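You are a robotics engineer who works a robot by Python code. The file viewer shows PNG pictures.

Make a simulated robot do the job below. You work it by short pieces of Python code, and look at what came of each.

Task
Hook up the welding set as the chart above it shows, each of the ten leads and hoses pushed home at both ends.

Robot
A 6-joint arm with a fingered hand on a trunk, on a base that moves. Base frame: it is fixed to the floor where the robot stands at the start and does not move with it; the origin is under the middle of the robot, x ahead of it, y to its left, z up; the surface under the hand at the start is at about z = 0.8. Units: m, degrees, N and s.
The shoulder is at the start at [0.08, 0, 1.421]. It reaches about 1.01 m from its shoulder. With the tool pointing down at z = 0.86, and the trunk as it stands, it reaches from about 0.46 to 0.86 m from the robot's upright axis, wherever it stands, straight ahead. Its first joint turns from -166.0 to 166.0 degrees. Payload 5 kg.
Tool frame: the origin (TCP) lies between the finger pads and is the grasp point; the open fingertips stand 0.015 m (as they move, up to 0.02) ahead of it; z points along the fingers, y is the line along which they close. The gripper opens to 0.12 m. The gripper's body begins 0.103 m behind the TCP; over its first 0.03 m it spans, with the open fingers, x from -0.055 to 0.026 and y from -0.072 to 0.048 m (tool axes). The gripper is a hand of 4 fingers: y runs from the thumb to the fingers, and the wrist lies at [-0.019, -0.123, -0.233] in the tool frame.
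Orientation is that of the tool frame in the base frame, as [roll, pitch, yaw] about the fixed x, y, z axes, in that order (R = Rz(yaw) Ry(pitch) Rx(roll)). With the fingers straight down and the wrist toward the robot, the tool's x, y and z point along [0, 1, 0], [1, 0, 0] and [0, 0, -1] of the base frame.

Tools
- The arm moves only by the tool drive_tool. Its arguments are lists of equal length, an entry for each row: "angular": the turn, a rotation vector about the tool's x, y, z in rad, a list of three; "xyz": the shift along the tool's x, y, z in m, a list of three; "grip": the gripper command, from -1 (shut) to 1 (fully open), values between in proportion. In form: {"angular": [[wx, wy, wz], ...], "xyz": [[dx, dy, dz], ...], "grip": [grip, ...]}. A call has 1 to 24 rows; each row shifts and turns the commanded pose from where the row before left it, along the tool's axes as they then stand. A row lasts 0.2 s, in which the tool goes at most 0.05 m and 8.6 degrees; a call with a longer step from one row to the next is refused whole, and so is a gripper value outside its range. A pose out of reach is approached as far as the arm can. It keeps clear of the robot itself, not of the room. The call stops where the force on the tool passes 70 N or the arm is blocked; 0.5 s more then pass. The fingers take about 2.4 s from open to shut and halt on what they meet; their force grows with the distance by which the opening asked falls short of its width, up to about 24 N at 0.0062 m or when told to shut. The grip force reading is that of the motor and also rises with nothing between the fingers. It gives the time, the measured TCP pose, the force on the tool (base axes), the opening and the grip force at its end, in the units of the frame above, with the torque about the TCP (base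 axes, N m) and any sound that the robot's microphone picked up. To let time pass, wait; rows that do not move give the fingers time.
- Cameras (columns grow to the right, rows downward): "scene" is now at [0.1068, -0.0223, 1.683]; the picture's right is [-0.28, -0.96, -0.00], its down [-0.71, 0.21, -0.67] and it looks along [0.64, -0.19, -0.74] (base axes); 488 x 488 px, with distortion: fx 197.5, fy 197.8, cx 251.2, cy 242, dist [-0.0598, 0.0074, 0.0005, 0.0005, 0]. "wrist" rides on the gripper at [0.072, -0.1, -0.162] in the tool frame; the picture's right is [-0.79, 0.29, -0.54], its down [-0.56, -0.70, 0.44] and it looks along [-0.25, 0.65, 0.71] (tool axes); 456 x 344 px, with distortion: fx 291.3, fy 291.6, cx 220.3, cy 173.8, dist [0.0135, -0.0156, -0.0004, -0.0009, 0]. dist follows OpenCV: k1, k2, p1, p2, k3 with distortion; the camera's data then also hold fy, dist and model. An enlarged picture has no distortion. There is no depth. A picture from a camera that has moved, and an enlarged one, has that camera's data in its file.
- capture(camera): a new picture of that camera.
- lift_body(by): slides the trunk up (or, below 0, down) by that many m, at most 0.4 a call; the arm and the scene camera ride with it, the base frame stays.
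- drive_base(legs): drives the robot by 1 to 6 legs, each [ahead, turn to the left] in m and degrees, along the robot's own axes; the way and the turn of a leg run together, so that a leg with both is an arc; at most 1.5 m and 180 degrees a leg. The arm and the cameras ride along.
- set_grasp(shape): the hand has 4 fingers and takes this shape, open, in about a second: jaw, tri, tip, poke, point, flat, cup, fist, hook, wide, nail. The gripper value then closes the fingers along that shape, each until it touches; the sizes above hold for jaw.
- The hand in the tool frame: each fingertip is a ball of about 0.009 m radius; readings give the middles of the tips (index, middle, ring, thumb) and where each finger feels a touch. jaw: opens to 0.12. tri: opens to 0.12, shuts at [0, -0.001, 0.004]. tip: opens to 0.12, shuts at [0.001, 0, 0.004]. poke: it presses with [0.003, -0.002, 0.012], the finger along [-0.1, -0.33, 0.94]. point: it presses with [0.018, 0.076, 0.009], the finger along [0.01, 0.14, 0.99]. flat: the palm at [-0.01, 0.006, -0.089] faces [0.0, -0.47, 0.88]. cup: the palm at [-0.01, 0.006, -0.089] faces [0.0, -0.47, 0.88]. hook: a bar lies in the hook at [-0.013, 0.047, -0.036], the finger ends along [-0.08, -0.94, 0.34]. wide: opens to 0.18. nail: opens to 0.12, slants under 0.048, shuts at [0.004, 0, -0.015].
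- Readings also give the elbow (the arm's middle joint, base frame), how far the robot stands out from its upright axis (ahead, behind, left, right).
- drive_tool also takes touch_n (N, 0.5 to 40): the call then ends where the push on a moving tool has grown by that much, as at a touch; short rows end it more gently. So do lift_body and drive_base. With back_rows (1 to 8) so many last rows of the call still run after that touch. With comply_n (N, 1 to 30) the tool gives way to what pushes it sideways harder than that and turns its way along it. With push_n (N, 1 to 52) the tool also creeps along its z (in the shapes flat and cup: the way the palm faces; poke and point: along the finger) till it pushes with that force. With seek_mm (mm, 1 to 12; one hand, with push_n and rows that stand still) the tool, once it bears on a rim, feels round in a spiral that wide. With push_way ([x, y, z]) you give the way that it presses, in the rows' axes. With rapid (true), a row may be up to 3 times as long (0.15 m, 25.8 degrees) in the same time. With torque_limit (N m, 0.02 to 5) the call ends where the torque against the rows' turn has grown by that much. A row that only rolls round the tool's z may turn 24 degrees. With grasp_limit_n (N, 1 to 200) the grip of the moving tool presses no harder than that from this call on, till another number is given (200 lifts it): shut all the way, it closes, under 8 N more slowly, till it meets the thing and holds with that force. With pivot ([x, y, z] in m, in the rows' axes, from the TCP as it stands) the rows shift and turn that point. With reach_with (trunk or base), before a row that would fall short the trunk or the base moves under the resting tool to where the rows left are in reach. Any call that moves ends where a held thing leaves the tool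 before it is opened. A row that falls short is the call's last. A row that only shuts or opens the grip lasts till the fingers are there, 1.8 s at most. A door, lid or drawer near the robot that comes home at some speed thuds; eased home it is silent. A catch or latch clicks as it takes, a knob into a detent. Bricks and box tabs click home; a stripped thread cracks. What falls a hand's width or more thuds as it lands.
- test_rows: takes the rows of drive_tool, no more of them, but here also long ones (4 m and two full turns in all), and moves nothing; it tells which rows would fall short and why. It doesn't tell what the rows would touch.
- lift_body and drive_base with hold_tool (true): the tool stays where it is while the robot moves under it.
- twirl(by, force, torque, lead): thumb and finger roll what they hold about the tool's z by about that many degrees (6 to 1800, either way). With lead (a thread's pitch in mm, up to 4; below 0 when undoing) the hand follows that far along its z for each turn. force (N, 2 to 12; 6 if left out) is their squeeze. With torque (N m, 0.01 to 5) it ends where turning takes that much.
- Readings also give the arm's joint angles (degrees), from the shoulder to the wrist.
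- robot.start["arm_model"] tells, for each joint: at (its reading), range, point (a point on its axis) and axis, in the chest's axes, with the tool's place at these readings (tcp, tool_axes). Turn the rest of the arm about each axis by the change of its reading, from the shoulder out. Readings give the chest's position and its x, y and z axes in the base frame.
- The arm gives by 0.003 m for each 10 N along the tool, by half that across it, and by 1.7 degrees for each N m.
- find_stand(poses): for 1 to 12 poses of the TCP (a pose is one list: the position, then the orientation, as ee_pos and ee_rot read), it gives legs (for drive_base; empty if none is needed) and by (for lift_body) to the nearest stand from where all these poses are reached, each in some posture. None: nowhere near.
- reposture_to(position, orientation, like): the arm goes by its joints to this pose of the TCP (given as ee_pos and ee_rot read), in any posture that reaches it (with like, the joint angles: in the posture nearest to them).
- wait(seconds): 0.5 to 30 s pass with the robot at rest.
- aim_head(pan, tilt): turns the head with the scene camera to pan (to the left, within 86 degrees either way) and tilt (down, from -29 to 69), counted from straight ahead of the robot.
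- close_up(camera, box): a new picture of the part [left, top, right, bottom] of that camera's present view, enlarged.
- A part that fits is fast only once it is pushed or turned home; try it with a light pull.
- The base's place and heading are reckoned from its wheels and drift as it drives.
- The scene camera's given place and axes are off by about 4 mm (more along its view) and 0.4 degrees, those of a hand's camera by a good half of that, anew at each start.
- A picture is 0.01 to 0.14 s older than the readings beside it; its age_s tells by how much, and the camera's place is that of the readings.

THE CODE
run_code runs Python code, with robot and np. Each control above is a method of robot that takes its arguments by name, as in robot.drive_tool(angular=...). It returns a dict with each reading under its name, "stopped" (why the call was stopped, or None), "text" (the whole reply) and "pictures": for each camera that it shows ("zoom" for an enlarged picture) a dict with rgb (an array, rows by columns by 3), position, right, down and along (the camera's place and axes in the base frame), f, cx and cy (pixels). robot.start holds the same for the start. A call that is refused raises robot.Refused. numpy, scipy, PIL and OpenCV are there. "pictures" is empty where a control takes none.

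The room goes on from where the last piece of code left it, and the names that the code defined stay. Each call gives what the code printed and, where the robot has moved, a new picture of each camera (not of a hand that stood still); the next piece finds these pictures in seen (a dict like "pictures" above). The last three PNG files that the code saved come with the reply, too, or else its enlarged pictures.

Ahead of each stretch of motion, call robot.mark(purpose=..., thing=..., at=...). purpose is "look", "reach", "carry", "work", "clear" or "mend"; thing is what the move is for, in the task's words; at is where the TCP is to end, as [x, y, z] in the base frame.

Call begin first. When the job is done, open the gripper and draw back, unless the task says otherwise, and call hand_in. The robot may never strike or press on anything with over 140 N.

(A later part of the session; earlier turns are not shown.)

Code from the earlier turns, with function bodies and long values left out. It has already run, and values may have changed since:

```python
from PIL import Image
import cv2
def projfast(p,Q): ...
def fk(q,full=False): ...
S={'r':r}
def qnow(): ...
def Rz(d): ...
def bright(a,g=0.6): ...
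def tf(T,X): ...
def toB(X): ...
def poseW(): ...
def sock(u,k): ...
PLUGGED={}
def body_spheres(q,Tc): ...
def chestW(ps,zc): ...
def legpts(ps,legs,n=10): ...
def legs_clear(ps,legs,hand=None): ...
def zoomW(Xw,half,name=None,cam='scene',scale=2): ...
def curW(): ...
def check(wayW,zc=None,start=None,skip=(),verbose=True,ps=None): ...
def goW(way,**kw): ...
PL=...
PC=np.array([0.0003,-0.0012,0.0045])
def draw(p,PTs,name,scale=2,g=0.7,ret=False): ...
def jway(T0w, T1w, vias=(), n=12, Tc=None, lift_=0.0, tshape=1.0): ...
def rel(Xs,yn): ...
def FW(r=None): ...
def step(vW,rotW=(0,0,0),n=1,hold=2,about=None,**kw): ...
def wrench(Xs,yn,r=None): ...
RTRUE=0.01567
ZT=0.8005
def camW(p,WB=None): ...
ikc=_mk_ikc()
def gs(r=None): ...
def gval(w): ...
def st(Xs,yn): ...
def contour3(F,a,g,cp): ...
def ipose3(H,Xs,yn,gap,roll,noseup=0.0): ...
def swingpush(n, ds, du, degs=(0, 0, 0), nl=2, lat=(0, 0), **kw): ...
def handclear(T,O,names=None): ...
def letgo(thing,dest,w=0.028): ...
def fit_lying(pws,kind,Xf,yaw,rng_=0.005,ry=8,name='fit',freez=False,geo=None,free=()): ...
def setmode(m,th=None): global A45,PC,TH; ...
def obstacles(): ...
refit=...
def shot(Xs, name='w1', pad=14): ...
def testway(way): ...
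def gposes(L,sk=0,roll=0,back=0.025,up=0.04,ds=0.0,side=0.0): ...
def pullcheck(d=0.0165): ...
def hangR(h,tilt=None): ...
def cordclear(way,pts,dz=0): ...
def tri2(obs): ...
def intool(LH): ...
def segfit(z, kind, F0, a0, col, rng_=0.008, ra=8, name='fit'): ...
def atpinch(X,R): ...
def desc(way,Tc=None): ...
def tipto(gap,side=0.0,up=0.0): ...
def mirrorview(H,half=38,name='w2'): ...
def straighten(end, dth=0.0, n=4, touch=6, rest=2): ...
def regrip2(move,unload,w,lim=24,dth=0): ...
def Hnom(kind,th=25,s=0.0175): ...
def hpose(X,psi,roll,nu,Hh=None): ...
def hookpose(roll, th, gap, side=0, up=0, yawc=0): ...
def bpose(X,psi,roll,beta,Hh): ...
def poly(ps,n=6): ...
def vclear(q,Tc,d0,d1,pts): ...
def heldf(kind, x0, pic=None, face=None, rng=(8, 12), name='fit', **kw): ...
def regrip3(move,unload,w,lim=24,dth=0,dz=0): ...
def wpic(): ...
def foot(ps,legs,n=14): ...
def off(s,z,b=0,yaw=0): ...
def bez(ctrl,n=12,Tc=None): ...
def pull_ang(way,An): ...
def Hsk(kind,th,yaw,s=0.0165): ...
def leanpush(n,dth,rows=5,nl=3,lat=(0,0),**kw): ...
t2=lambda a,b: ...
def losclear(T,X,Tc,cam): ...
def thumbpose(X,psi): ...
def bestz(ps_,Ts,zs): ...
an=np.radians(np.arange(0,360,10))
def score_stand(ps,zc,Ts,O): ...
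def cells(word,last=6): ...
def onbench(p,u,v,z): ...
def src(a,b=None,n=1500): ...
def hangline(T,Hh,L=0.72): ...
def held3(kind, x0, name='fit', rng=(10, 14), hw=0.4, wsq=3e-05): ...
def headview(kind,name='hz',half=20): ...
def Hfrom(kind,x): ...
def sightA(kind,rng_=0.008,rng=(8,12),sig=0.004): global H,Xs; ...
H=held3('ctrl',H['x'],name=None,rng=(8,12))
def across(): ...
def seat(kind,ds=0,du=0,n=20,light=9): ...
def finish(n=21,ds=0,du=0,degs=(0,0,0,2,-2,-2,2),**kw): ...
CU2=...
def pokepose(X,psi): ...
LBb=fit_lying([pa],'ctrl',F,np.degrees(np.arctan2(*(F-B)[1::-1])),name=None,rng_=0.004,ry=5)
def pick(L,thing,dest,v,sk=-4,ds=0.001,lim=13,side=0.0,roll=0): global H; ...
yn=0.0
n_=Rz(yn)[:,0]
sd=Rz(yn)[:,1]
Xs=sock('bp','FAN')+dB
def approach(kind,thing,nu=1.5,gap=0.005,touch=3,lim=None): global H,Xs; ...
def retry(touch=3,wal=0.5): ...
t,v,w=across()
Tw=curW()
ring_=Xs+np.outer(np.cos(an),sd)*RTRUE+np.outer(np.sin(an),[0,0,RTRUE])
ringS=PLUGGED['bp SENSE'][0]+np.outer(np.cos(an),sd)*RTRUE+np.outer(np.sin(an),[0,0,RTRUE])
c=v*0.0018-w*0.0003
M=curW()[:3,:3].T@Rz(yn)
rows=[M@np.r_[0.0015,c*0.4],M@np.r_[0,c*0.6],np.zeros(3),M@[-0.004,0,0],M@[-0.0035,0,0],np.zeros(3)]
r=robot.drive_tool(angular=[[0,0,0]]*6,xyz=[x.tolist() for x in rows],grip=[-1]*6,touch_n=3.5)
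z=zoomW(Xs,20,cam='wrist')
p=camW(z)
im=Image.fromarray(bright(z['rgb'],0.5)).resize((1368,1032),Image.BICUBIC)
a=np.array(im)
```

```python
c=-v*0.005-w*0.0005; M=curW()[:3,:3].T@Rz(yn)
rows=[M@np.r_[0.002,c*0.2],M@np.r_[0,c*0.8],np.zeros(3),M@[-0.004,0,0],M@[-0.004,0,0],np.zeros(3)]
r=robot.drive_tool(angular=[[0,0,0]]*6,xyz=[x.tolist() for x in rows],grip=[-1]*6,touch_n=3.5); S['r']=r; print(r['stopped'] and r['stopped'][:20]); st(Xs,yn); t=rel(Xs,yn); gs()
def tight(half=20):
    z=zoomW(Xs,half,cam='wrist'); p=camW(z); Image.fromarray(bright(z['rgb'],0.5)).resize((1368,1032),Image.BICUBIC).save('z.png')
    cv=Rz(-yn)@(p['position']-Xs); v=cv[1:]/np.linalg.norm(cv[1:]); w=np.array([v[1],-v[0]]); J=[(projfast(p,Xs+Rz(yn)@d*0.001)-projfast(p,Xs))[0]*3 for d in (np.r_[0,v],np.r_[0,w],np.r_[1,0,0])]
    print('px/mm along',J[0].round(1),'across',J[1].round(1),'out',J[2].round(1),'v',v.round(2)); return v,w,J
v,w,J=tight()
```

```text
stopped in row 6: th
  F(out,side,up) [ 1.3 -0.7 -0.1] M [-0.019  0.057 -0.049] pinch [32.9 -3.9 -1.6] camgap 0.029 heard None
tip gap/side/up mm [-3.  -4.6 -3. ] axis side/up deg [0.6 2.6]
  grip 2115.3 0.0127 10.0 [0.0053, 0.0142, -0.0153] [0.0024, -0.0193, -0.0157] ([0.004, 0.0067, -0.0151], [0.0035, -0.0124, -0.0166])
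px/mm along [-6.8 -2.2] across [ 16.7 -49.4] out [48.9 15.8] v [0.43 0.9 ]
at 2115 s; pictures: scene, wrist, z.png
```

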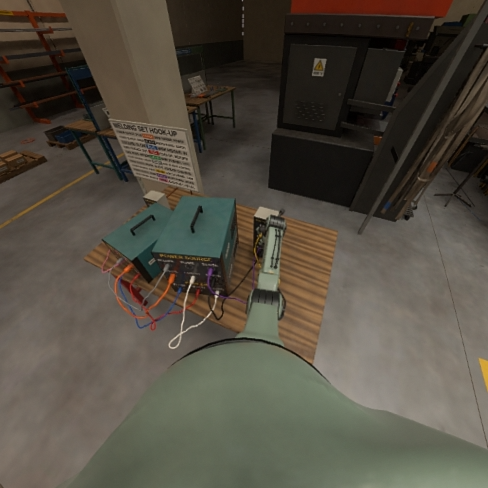

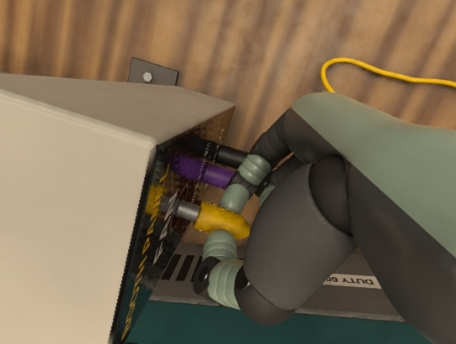

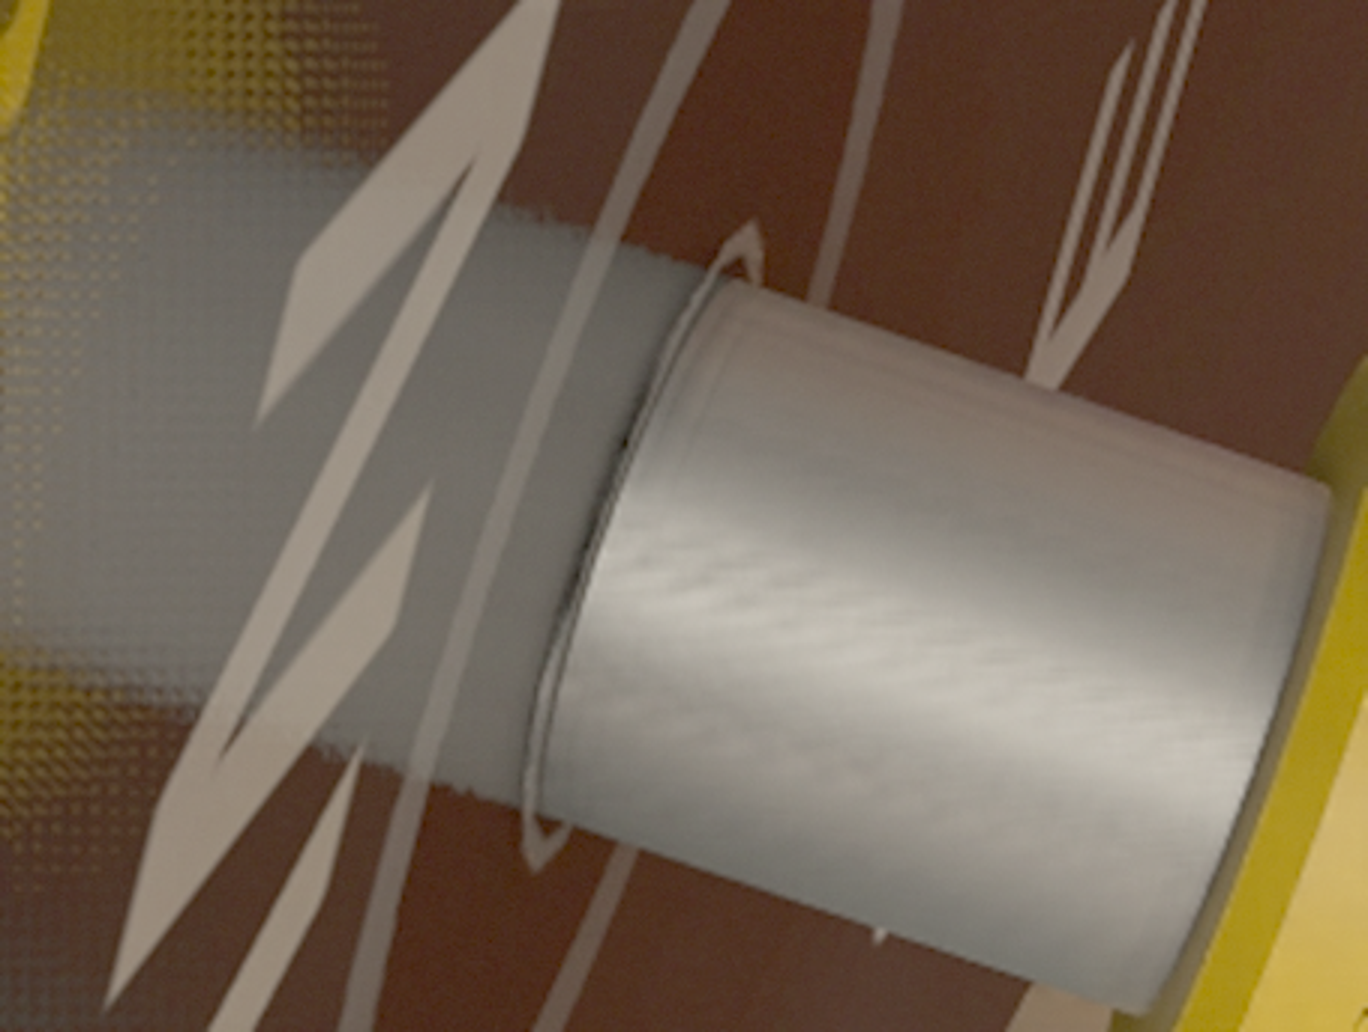

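```python
r=swingpush(7,1.5,2.5,degs=(0,0,0,2,-2,0),nl=3,lat=(1.5,2.2)); gs(); v,w,J=tight(28)
```

```text
None 2116.7
  F(out,side,up) [ 4.8 -0.4 -0.2] M [-0.007  0.036  0.021] pinch [29.8 -0.4 -0.3] camgap 0.015 heard None
  grip 2116.7 0.0128 14.6 [0.0053, 0.0142, -0.0153] [0.0032, -0.0189, -0.016] ([0.0039, 0.0079, -0.0148], [0.0041, -0.0109, -0.0156])
px/mm along [-2.4 -0.8] across [ 12.1 -35.2] out [35.  11.5] v [0.44 0.9 ]
at 2117 s; pictures: scene, wrist, z.png
```

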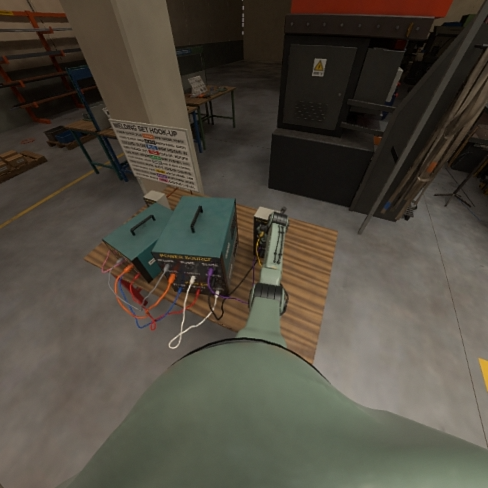

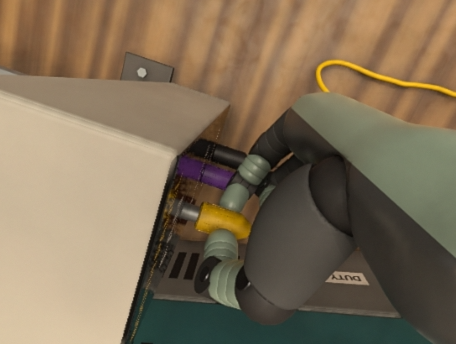

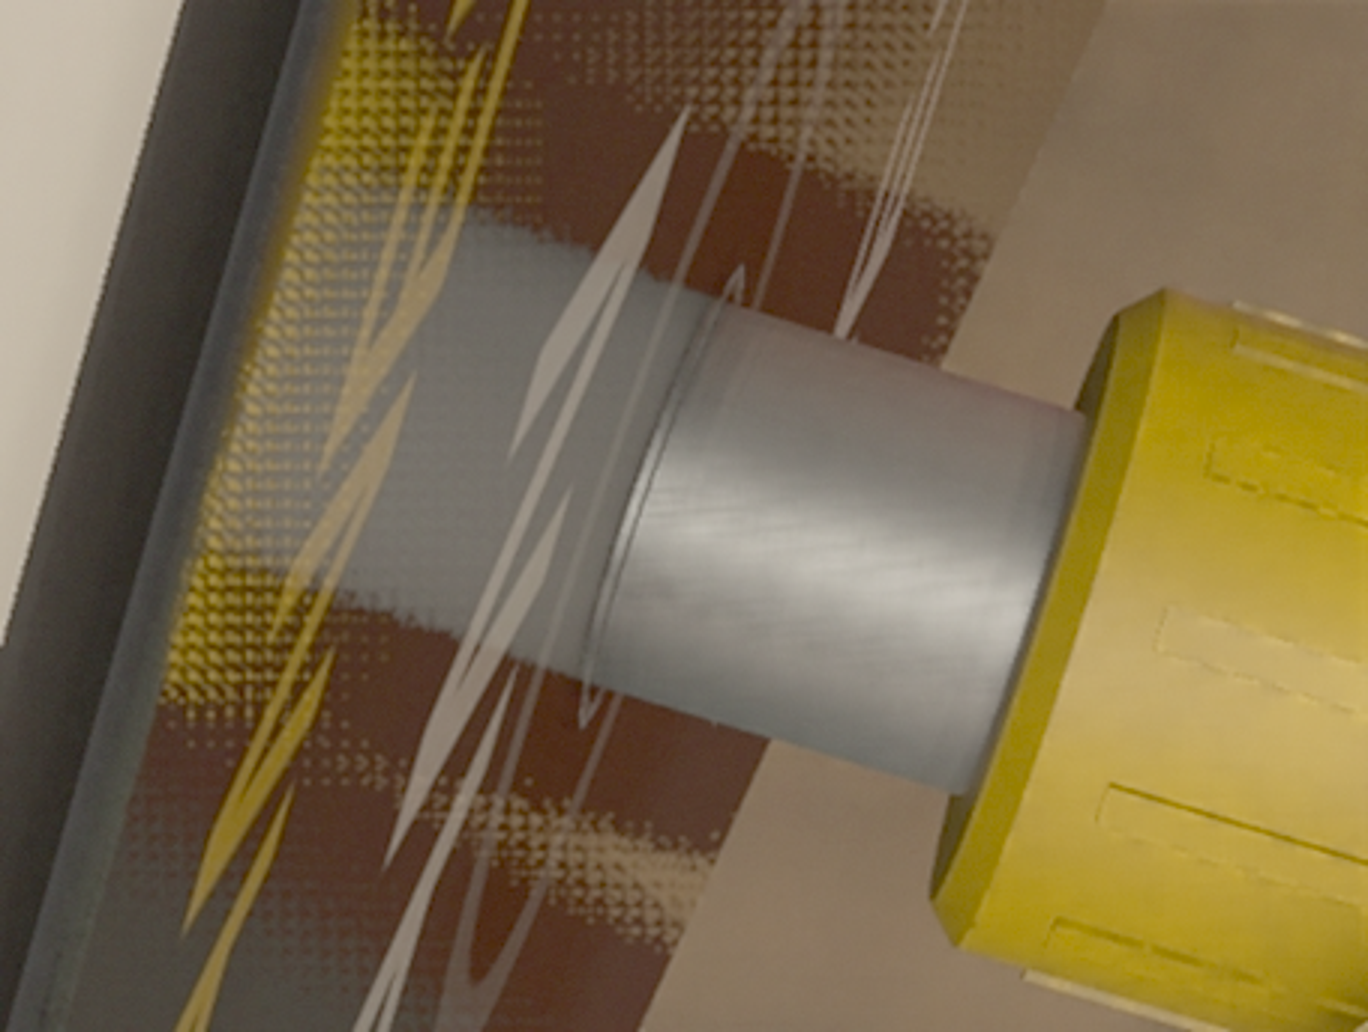

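```python
r=swingpush(9,0,3,degs=(0,0,2,-2,0),nl=3,lat=(0.2,0.8)); gs()
r=robot.drive_tool(angular=[[0,0,0]]*2,xyz=[[0,0,0]]*2,grip=[-1]*2,grasp_limit_n=24); S['r']=r; gs(); st(Xs,yn); F,M=wrench(Xs,yn)
if r['fingertips'][0][0]<0.01 and np.abs(M[1:]).max()<0.13: r=finish(20,-1,1.5)
```

```text
None 2117.8
  F(out,side,up) [ 3.7  0.2 -2. ] M [ 0.     0.022 -0.005] pinch [26.  -0.7  2.1] camgap 0.003 heard None
  grip 2117.8 0.0127 13.4 [0.0053, 0.0142, -0.0153] [0.0032, -0.0189, -0.016] ([0.0049, 0.008, -0.0158], [0.0042, -0.0111, -0.0153])
  grip 2118.7 0.0122 24.6 [0.0111, 0.0131, -0.015] [0.0035, -0.0168, -0.017] ([0.0132, 0.0064, -0.012], [0.006, -0.0103, -0.0166])
  F(out,side,up) [ 5.5  0.  -1.8] M [-0.08  -0.259 -0.114] pinch [22.7 -0.1  0.2] camgap 0.004 heard None
at 2119 s; pictures: scene, wrist
```

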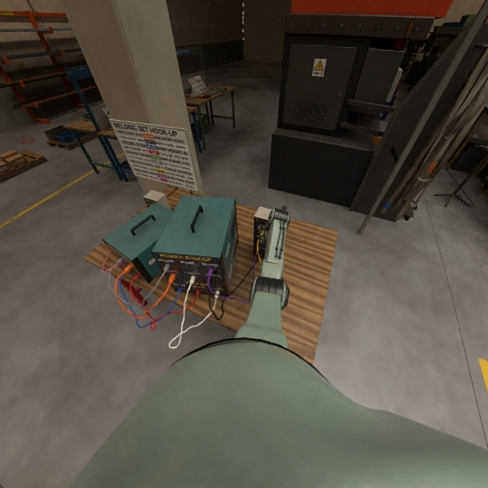

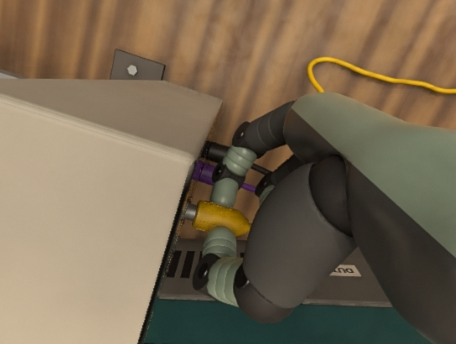

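```python
r=swingpush(9,-4.5,3,degs=(0,0,0,0),nl=3,lat=(0.8,-0.5)); gs(); F,M=wrench(Xs,yn)
if r['fingertips'][0][0]<0.008 and np.abs(M[1:]).max()<0.13: r=finish(20,np.clip(M[2]*20,-2,2),np.clip(-M[1]*20,-2,2))
else: v,w,J=tight(34)
```

```text
None 2119.6
  F(out,side,up) [7.1 0.8 0.3] M [-0.007  0.151  0.058] pinch [23.2  0.1  2.2] camgap -0.004 heard None
  grip 2119.6 0.0119 24.2 [0.0053, 0.0124, -0.0151] [0.0023, -0.0181, -0.0169] ([0.0039, 0.0081, -0.0146], [0.0029, -0.0104, -0.0176])
px/mm along [0.5 0.1] across [  6.2 -29.5] out [29.3  5.9] v [0.44 0.9 ]
at 2120 s; pictures: scene, wrist, z.png
```

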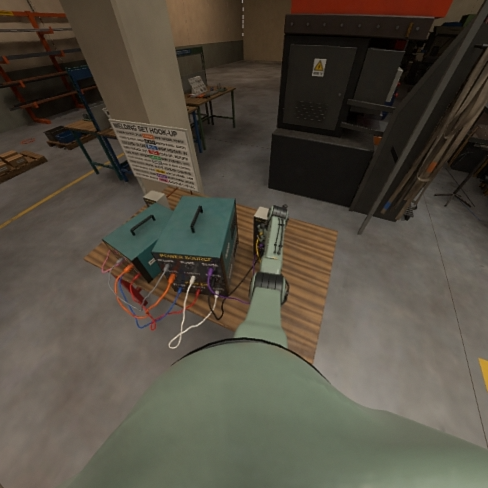

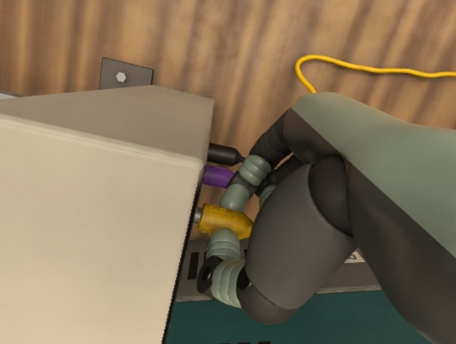

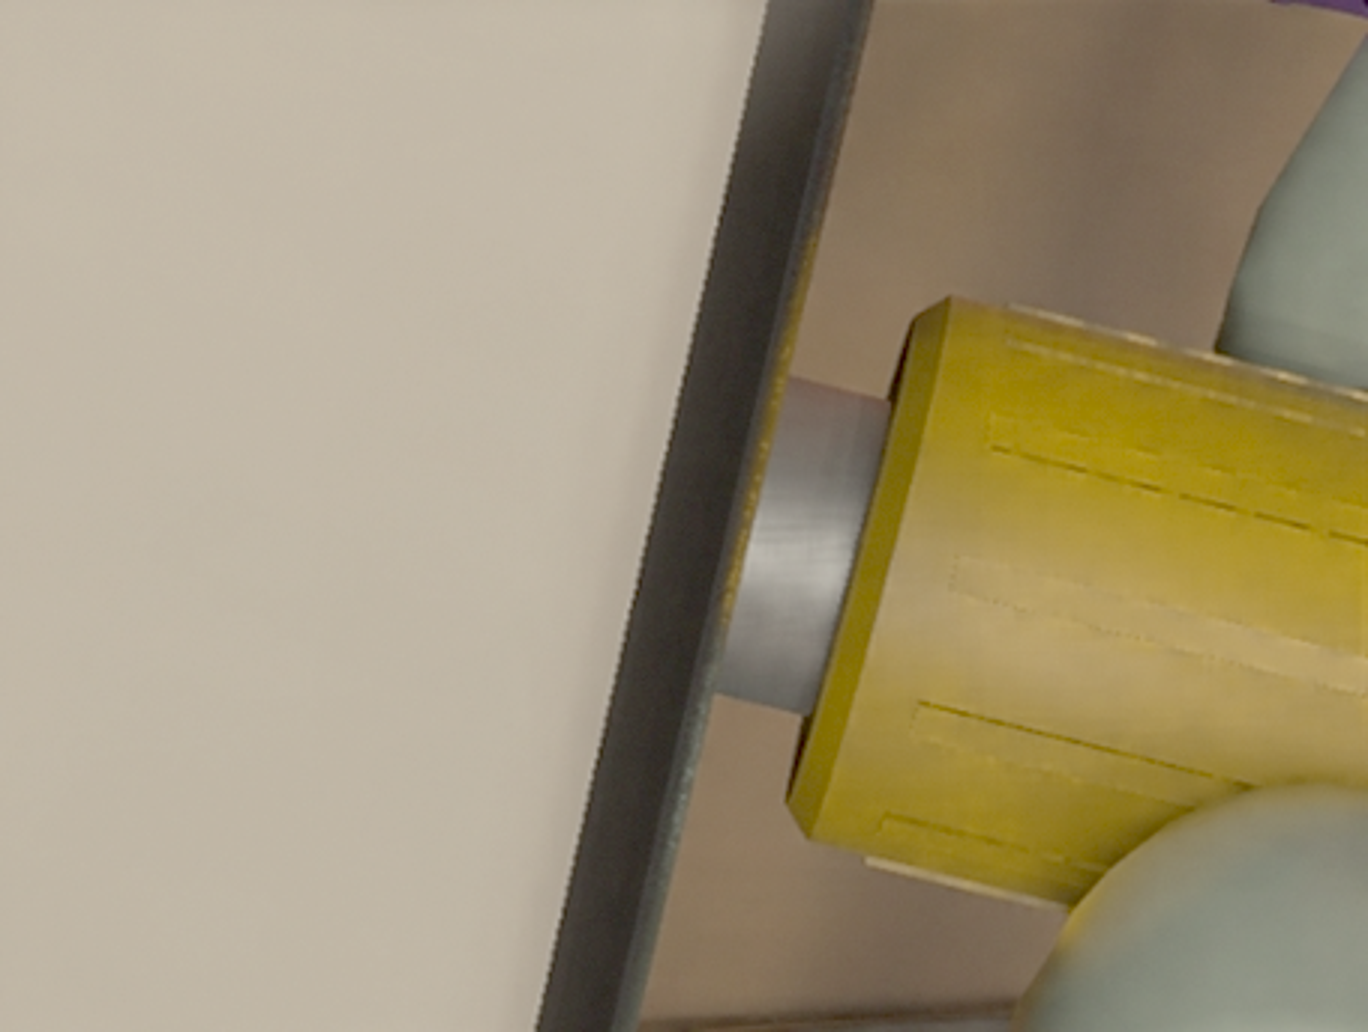

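```python
r=finish(20,0.3,-0.7)
```

```text
None 2121.6
  F(out,side,up) [15.3  1.5  0.5] M [0.017 0.127 0.098] pinch [18.  -0.7  2.9] camgap -0.007 heard snap
  grip 2121.6 0.0127 23.8 [0.0049, 0.0136, -0.0151] [0.001, -0.0164, -0.0181] ([0.0041, 0.0081, -0.016], [0.0031, -0.0113, -0.0159])
   None 2122.9 TCP W [ 0.4614 -0.4207  1.0406] {}
  F W [ 1.6 -0.5 -1. ] T W [-0.071 -0.027  0.06 ] tips [0.0106, 0.0128, -0.0134] [0.0052, -0.0179, -0.0162]
pull -1.6 N, pinch moved -0.2 mm None
  F(out,side,up) [ 1.6 -0.5 -1. ] M [-0.061 -0.019  0.072] pinch [17.8  0.2  3.1] camgap -0.003 heard None
{'bp': 0.018}
at 2123 s; pictures: scene, wrist, z.png
```

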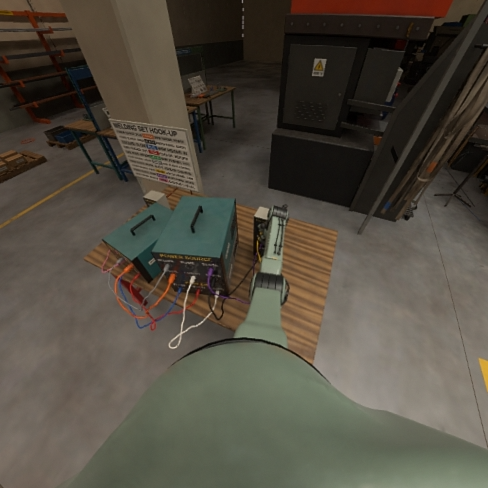

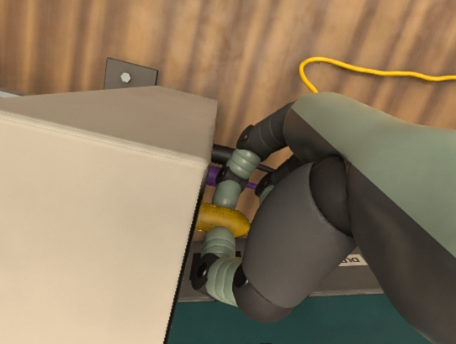

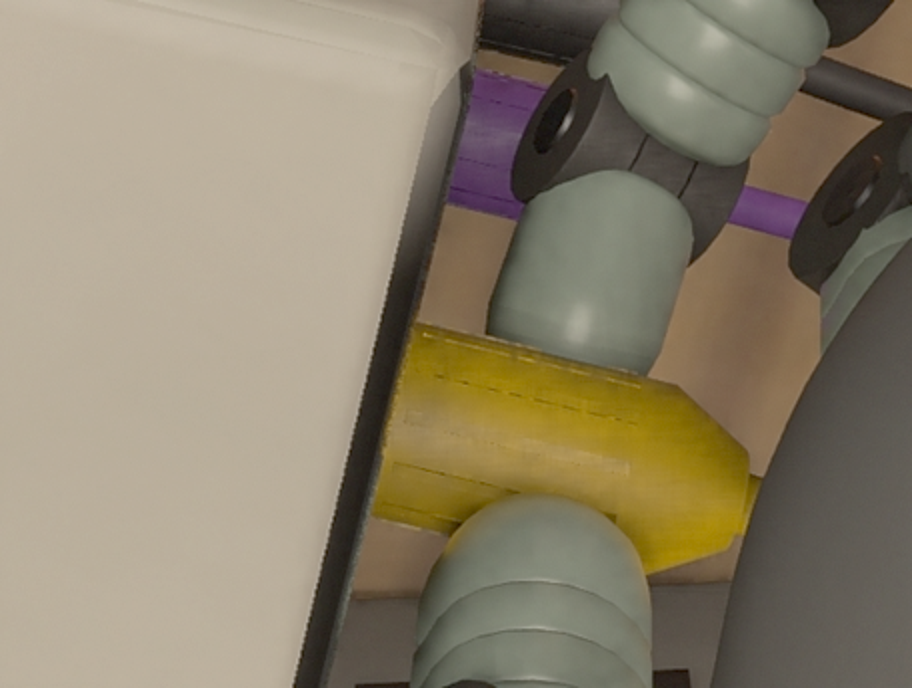

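```python
f,dp=pullcheck(0.0045); st(Xs,yn); gs()
if f>2.5 and dp<3:
    PLUGGED['bp FAN']=(Xs.copy(),yn); step(-n_*0.003,n=1,hold=0); T_=curW(); T1=T_.copy(); T1[:3,3]+=-T_[:3,2]*0.025+n_*0.004; T2=T_.copy(); T2[:3,3]+=-T_[:3,2]*0.07+n_*0.015+sd*0.02
    letgo('yellow plug at booth FAN',T2[:3,3],w=0.030); r=goW([T1,T2],vmax=0.025,quiet=True); print(r['stopped']); FW(r)
    z=zoomW((0.68,-0.28,0.88),55,'a2',scale=2); pa2=camW(z); pw2=camW(robot.capture(camera='wrist')['pictures']['wrist'])
```

```text
None 2124.3 TCP W [ 0.4625 -0.4207  1.0413] {}
  F W [-5.5  0.1 -1.3] T W [-0.005  0.078  0.16 ] tips [0.0069, 0.0123, -0.0135] [0.0053, -0.0193, -0.0154]
pull 5.5 N, pinch moved 0.3 mm None
  F(out,side,up) [-5.5  0.1 -1.3] M [0.013 0.14  0.087] pinch [20.  -0.8  4. ] camgap -0.002 heard None
  grip 2124.3 0.0103 24.2 [0.0069, 0.0123, -0.0135] [0.0053, -0.0193, -0.0154] ([0.0061, 0.0079, -0.0151], [0.0071, -0.012, -0.0146])
   None 2124.9 TCP W [ 0.4612 -0.4206  1.041 ] {}
  F W [-1.2  1.4  1. ] T W [0.004 0.17  0.17 ] tips [0.006, 0.0128, -0.0152] [0.0048, -0.0189, -0.0163]
None
  F W [-0.1 -0.1  0.8] T W [ 0.028 -0.029 -0.02 ] tips [0.0034, 0.0248, -0.0151] [0.0033, -0.0264, -0.0175]
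at 2128 s; pictures: scene, wrist, a2.png
```

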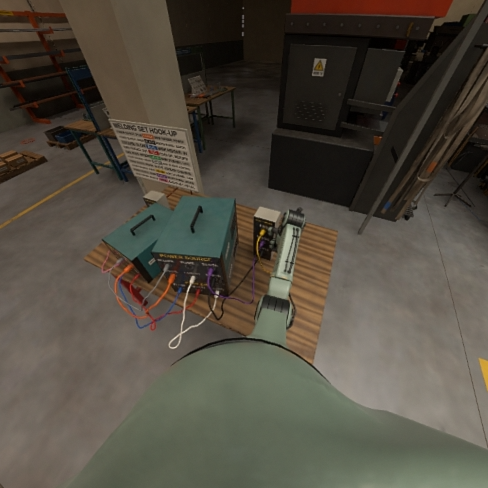

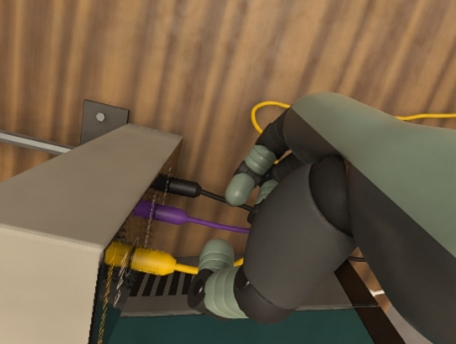

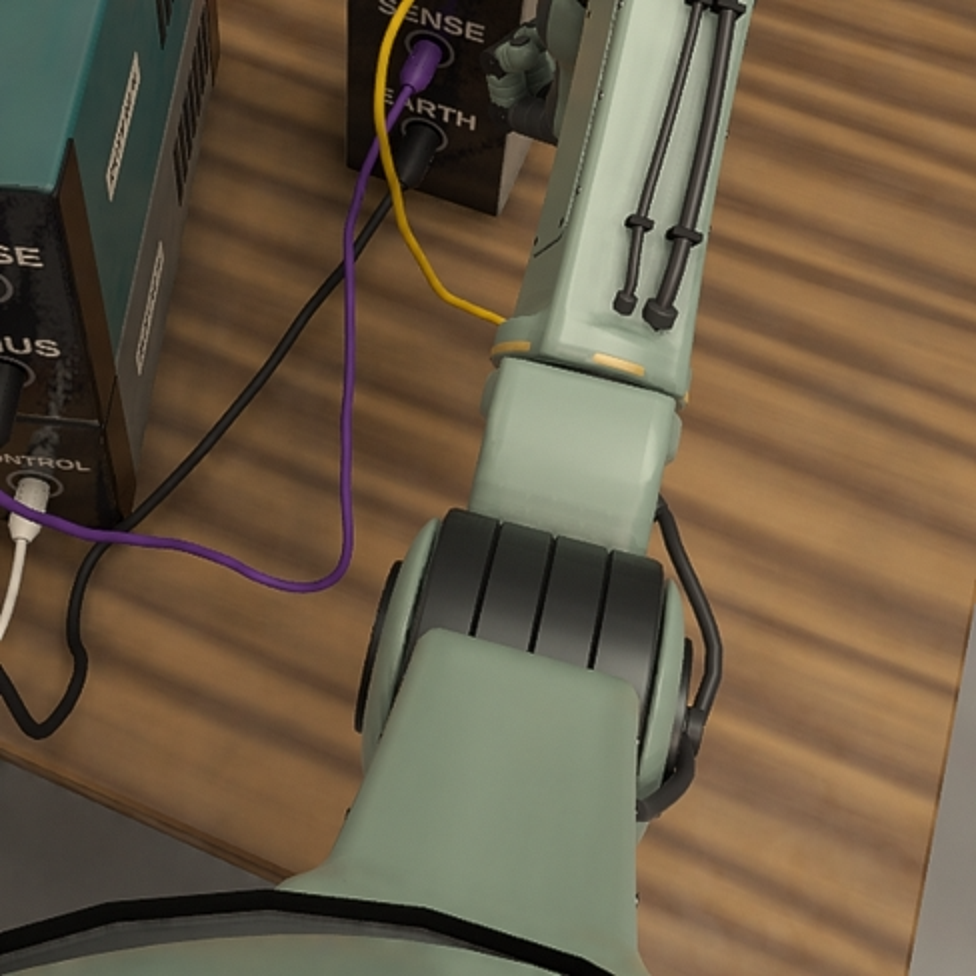

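```python
setmode('nail',20); Lb=dict(LBb); Lb['F']=Lb['F']+[0.001,-0.005,0]; GB,TpB=gposes(Lb,-4,back=0.04,up=0.07)
way=jway(curW(),TpB,vias=[(0.6,-0.2,1.1),(0.74,-0.18,1.0)],n=20); ck=check(way); CY=poly([(0.48,-0.407,1.048),(0.56,-0.4,1.01),(0.61,-0.36,0.92),(0.6,-0.3,0.86),(0.55,-0.22,0.82),(0.58,-0.17,0.806),(0.78,-0.19,0.808)]); print(cordclear(way,CY))
if ck and ck[0]>3 and ck[1]>0.02 and testway(way):
    robot.mark(purpose='reach',thing='free plug of the yellow lead',at=toB(GB[:3,3]).tolist()); S['grip']=gval(0.033)
    r=goW(way,grip=S['grip'],vmax=0.04,wmax=8.4,quiet=True); print(r['stopped'],qnow().round(0)); z=zoomW((0.72,-0.26,0.85),45,'a2',scale=2); Lb=refit(Lb,half=75,rng_=0.025,ry=18)
```

```text
joint margin 8 [  43.   27.   80.   27. -107.   33.] clear 0.066 ('bp', 'thIP') max step 6 end q [ 50.  14.  69.  39. -96. -77.]
0.075
every row is in reach
None [ 51.  14.  69.  39. -96. -77.]
lying F [ 0.8273 -0.2078  0.8102] yaw 3.8 shift [ 2.2 -3.8 24.4] score 0.24
at 2133 s; pictures: scene, wrist, a2.png, fit.png
```

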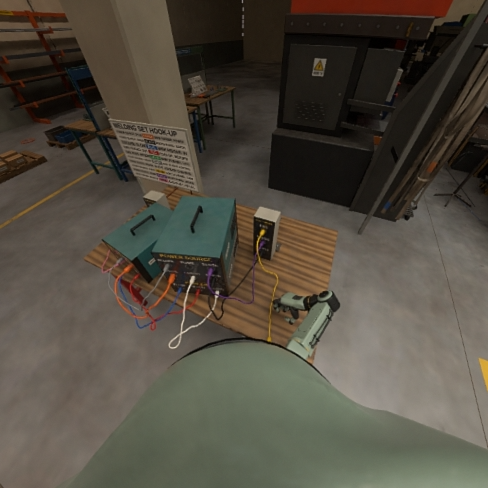

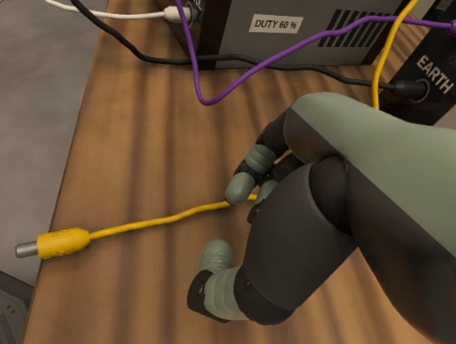

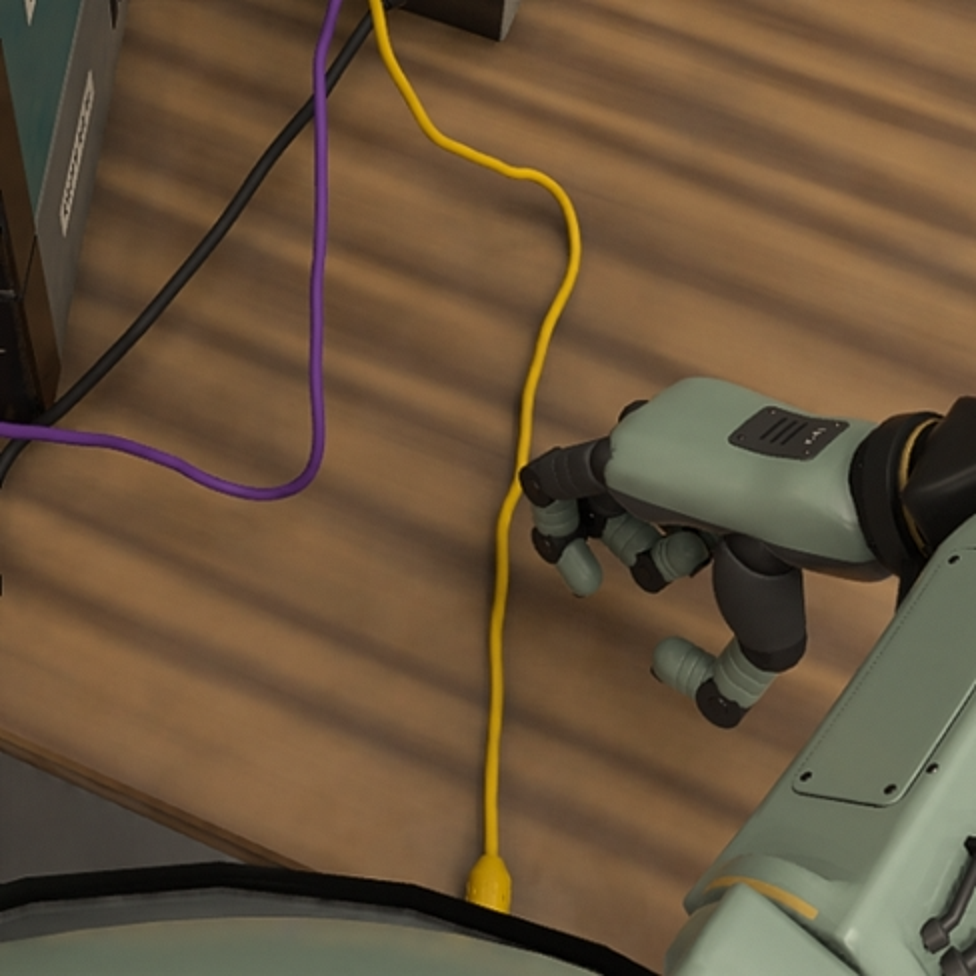

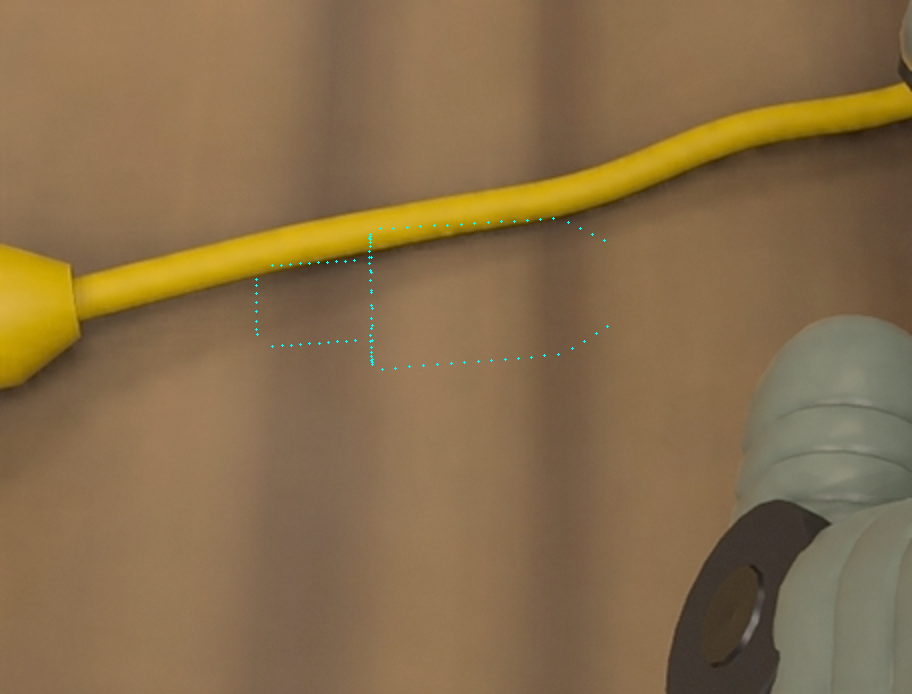

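```python
pw=camW(robot.capture(camera='wrist')['pictures']['wrist']); F=onbench(pw,39,247,ZT+0.0097); B=onbench(pw,89,237,ZT+0.0097)
z=zoomW(F+[-0.012,0,0],60,'w1',cam='wrist',scale=0); Lb=fit_lying([camW(z)],'ctrl',F,np.degrees(np.arctan2(*(F-B)[1::-1])),rng_=0.005,ry=6)
pe=poseW(); O=obstacles()
for th in (16,20):
  setmode('nail',th)
  for sk in (-4,-10):
    G,Tp=gposes(Lb,sk); Tu=G.copy(); Tu[2,3]+=0.03
    for zc in (1.545,1.56): print(th,sk,zc,[ikc(np.linalg.inv(chestW(pe,zc))@T).round(0).astype(int).tolist() for T in (Tp,Tu,G)])
setmode('nail',20); G,Tp=gposes(Lb,-6,back=0.015,up=0.03); testway(jway(curW(),Tp,n=6)+[G])
```

```text
lying F [ 0.9003 -0.1999  0.8102] yaw 13.1 shift [-0.3  0.   0.1] score 0.81
16 -4 1.545 [[42, 8, 72, 31, -106, -102], [44, 5, 74, 30, -106, -104], [44, 7, 67, 30, -101, -107]]
16 -4 1.56 [[42, 9, 69, 31, -103, -103], [44, 6, 71, 30, -103, -105], [44, 8, 63, 29, -98, -108]]
16 -10 1.545 [[44, 7, 74, 33, -104, -98], [46, 4, 76, 32, -104, -100], [46, 5, 69, 32, -99, -103]]
16 -10 1.56 [[44, 8, 71, 32, -102, -99], [46, 5, 73, 32, -101, -101], [46, 7, 65, 31, -96, -104]]
20 -4 1.545 [[42, 11, 68, 30, -107, -100], [43, 8, 70, 30, -107, -102], [43, 9, 62, 29, -102, -105]]
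20 -4 1.56 [[42, 12, 64, 30, -105, -102], [43, 8, 67, 29, -105, -103], [43, 11, 58, 29, -99, -106]]
20 -10 1.545 [[44, 9, 70, 32, -105, -96], [45, 6, 72, 32, -105, -98], [45, 8, 64, 31, -100, -101]]
20 -10 1.56 [[44, 10, 66, 32, -103, -98], [45, 7, 68, 31, -103, -99], [45, 9, 60, 31, -98, -103]]
every row is in reach
at 2133 s; pictures: scene, wrist, fit.png
```

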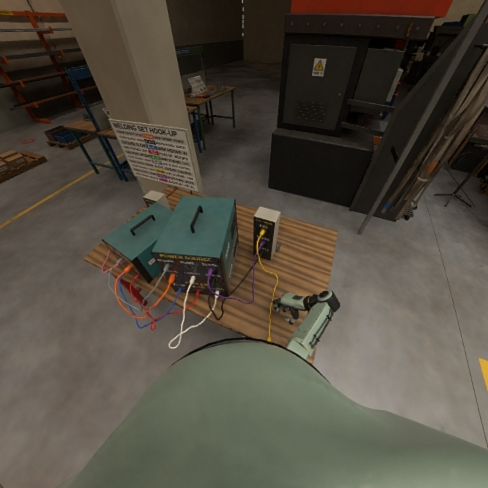

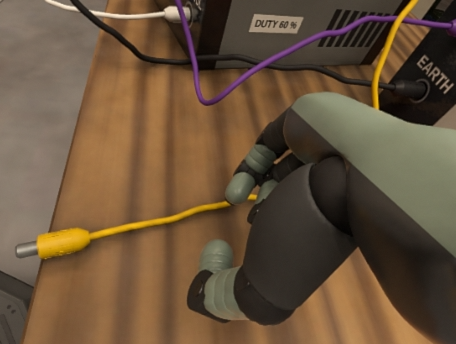

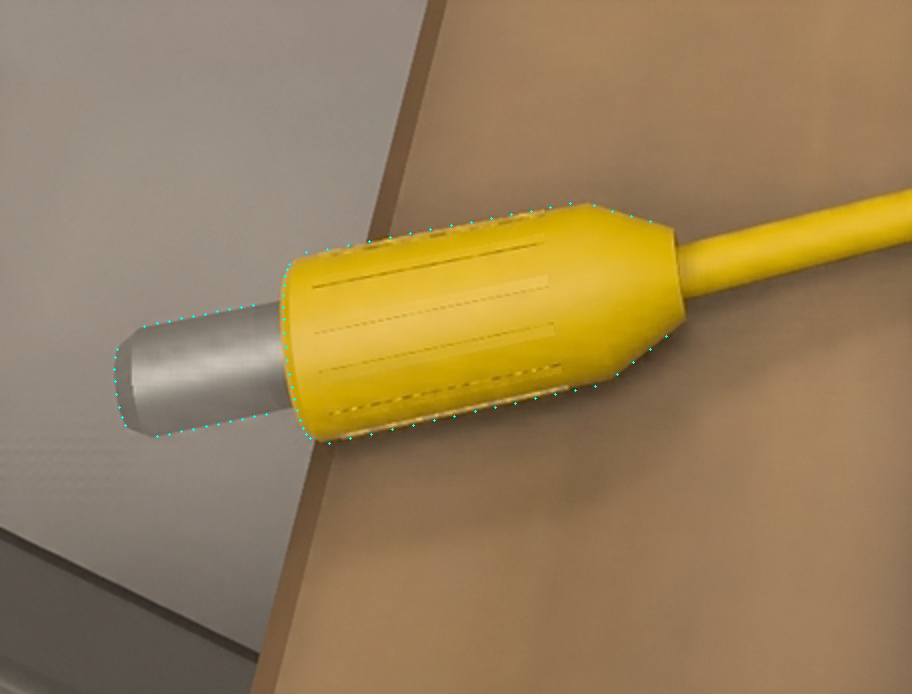

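```python
robot.mark(purpose='reach',thing='free plug of the yellow lead',at=toB(G[:3,3]).tolist())
r=goW(jway(curW(),Tp,n=6),vmax=0.03,wmax=8,quiet=True); print(r['stopped']); Lb=refit(Lb,half=60,rng_=0.007,ry=6)
L3=pick(Lb,'yellow lead plug',sock('ps','FUME'),[-0.012,-0.004,0.03],sk=-5,ds=0.0)
```

```text
None
lying F [ 0.9027 -0.1998  0.8102] yaw 13.3 shift [2.4 0.1 0.3] score 0.74
down: stopped in row 4: th Pc err mm [-0.6 -0.1 -2.1] z 0.8094 touch [[-0.0021, 0.0202, -0.0066], None, None, None] [[0.0041, 0.0263, -0.0147], [-0.0113, -0.0042, -0.0551], [-0.0326, -0.0072, -0.0661], [0.0023, -0.0274, -0.0172]] [  43.   10.   62.   29. -101. -104.]
lying F [ 0.9033 -0.1999  0.8102] yaw 13.4 shift [ 0.6 -0.1  0.1] score 0.73
axis off pinch: y -4.0 up(toward palm) -1.0, behind face 21.2 yaw -5.2 th_eff 20.1
None 2138.6 Pc [ 0.8817 -0.2039  0.8086] [[0.0054, 0.0143, -0.0152], [-0.0106, -0.0049, -0.0592], [-0.0338, -0.008, -0.0689], [0.0038, -0.0191, -0.017]] [[0.0036, 0.0085, -0.0158], None, None, [0.0034, -0.0119, -0.0161]]
  F W [-0.2  0.7  2.6] T W [ 0.036  0.035 -0.02 ] tips [0.0054, 0.0143, -0.0152] [0.0038, -0.0191, -0.017]
  grip 2138.6 0.0156 5.7 [0.0054, 0.0143, -0.0152] [0.0038, -0.0191, -0.017] ([0.0036, 0.0085, -0.0158], [0.0034, -0.0119, -0.0161])
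None
  grip 2139.7 0.0144 5.2 [0.0048, 0.0148, -0.0153] [0.0031, -0.0192, -0.0166] ([0.0042, 0.0081, -0.015], [0.0042, -0.0105, -0.0165])
held3 [ 0.6 -1.9 20.  -4.3 -3.8] score 0.72 tip [ 0.0354 -0.0033  0.    ] next [(0.72, -4, -4), (0.72, -4, -4), (0.72, -4, -4), (0.72, -4, -4), (0.71, -7, 0), (0.71, -7, 0), (0.71, -7, 0)]
[  42.   10.   67.   30. -105. -101.]
at 2140 s; pictures: scene, wrist, fit.png
```

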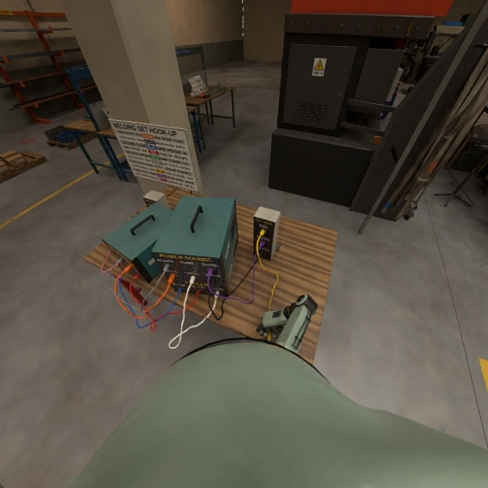

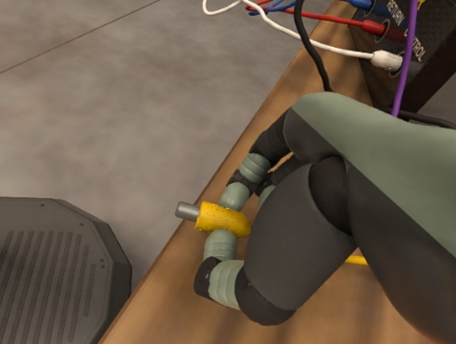

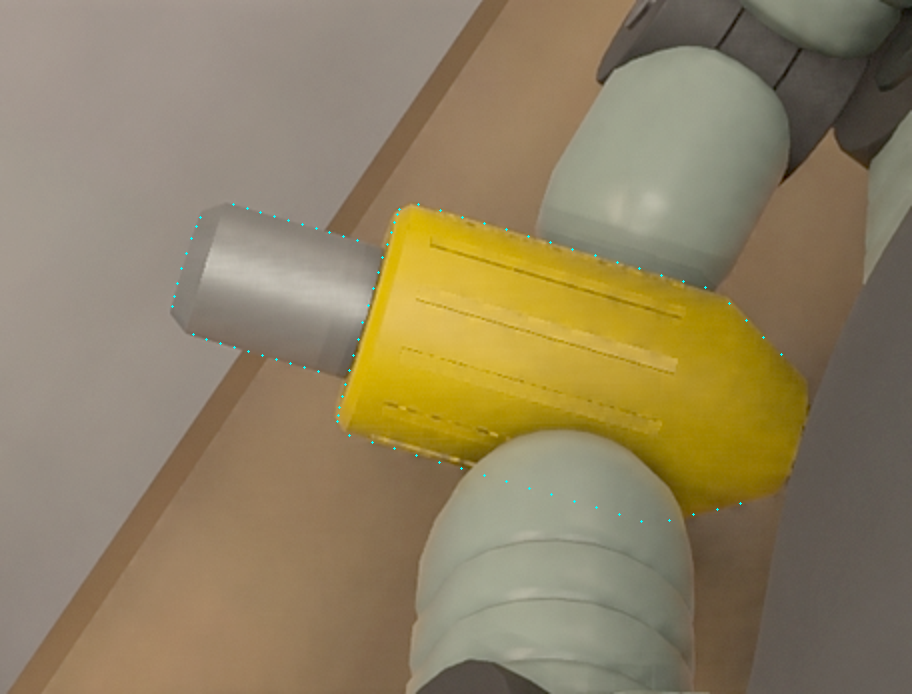

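```python
yn=16.5; n_=Rz(yn)[:,0]; sd=Rz(yn)[:,1]; Xs=PLUGGED['ps SENSE'][0]-sd*0.1007; ps0=poseW(); zc=S['r']['chest position'][2]; O=obstacles(); An=np.array([0.48,-0.407,1.05])
for ro in (20,30,38): T=ipose3(H,Xs,yn,-0.015,ro,0); print(ro,handclear(T,O),cordclear([T],CU2))
for Lg in ([[-0.15,0]],[[-0.2,0]],[[-0.2,10]],[[-0.25,10]],[[-0.2,20]]):
    ps=legpts(ps0,Lg,1)[-1]; print(Lg,ps.round(2),[(ro,bestz(ps,[ipose3(H,Xs,yn,g,ro,n) for g,n in ((0.04,0),(0.005,0),(-0.015,-4))],(1.545,))) for ro in (25,35)])
for X,psi,nu in (((0.76,-0.33,1.12),-110,10),((0.74,-0.35,1.14),-120,10)):
    Tm=hpose(X,psi,35,nu); qm=ikc(np.linalg.inv(chestW(ps0,zc))@Tm); print(qm.round(0)); check(jway(curW(),Tm,vias=[(0.82,-0.2,1.0)],n=12))
    for Lg in ([[-0.2,10]],[[-0.2,20]]):
        ps=legpts(ps0,Lg,1)[-1]; Te=chestW(ps,zc)@fk(qm); X_,R_=body_spheres(qm,chestW(np.array([0,0,0.]),zc)); print('   ',Lg,tf(Te,PC).round(2),np.linalg.norm(tf(Te,PC)-An).round(2),np.round(legs_clear(ps0,Lg,(X_,R_)),3))
```

```text
20 {'ps': 0.01, 'plug ps SENSE': 0.016} -0.005
30 {'ps': 0.01, 'plug ps SENSE': 0.016} -0.009
38 {'ps': 0.01, 'plug ps SENSE': 0.013} -0.005
[[-0.15, 0]] [   1.37   -0.05 -147.59] [(25, (11, 1.545, [-21, 45, 55, -19, -98, 138])), (35, (14, 1.545, [-18, 41, 64, -11, -97, 137]))]
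[[-0.2, 0]] [   1.41   -0.03 -147.59] [(25, (9, 1.545, [-20, 58, 30, -19, -86, 141])), (35, (20, 1.545, [-17, 51, 45, -11, -87, 138]))]
[[-0.2, 10]] [   1.4    -0.01 -137.59] [(25, (8, 1.545, [-10, 59, 28, -19, -85, 141])), (35, (20, 1.545, [-7, 51, 45, -11, -87, 138]))]
[[-0.25, 10]] [   1.44    0.02 -137.59] [(25, None), (35, None)]
[[-0.2, 20]] [   1.39    0.   -127.59] [(25, (6, 1.545, [0, 60, 26, -19, -84, 142])), (35, (21, 1.545, [2, 51, 44, -11, -87, 139]))]
[  27.    6.  125.   19. -111.   59.]
joint margin 0 [  36.    8.  109.   24. -115.    2.] clear 0.037 ('table', 'idx') max step 6 end q [  27.    6.  125.   19. -111.   59.]
    [[-0.2, 10]] [ 0.96 -0.29  1.12] 0.5 [0.359 0.149]
    [[-0.2, 20]] [ 1.   -0.35  1.12] 0.53 [0.358 0.144]
[  22.    8.  126.   13. -111.   71.]
joint margin 0 [  34.    8.  111.   20. -115.   11.] clear 0.036 ('table', 'idx') max step 6 end q [  22.    8.  126.   13. -111.   71.]
    [[-0.2, 10]] [ 0.94 -0.31  1.14] 0.48 [0.359 0.121]
    [[-0.2, 20]] [ 0.99 -0.38  1.14] 0.52 [0.358 0.115]
at 2140 s; pictures: none, as the robot has not moved
```

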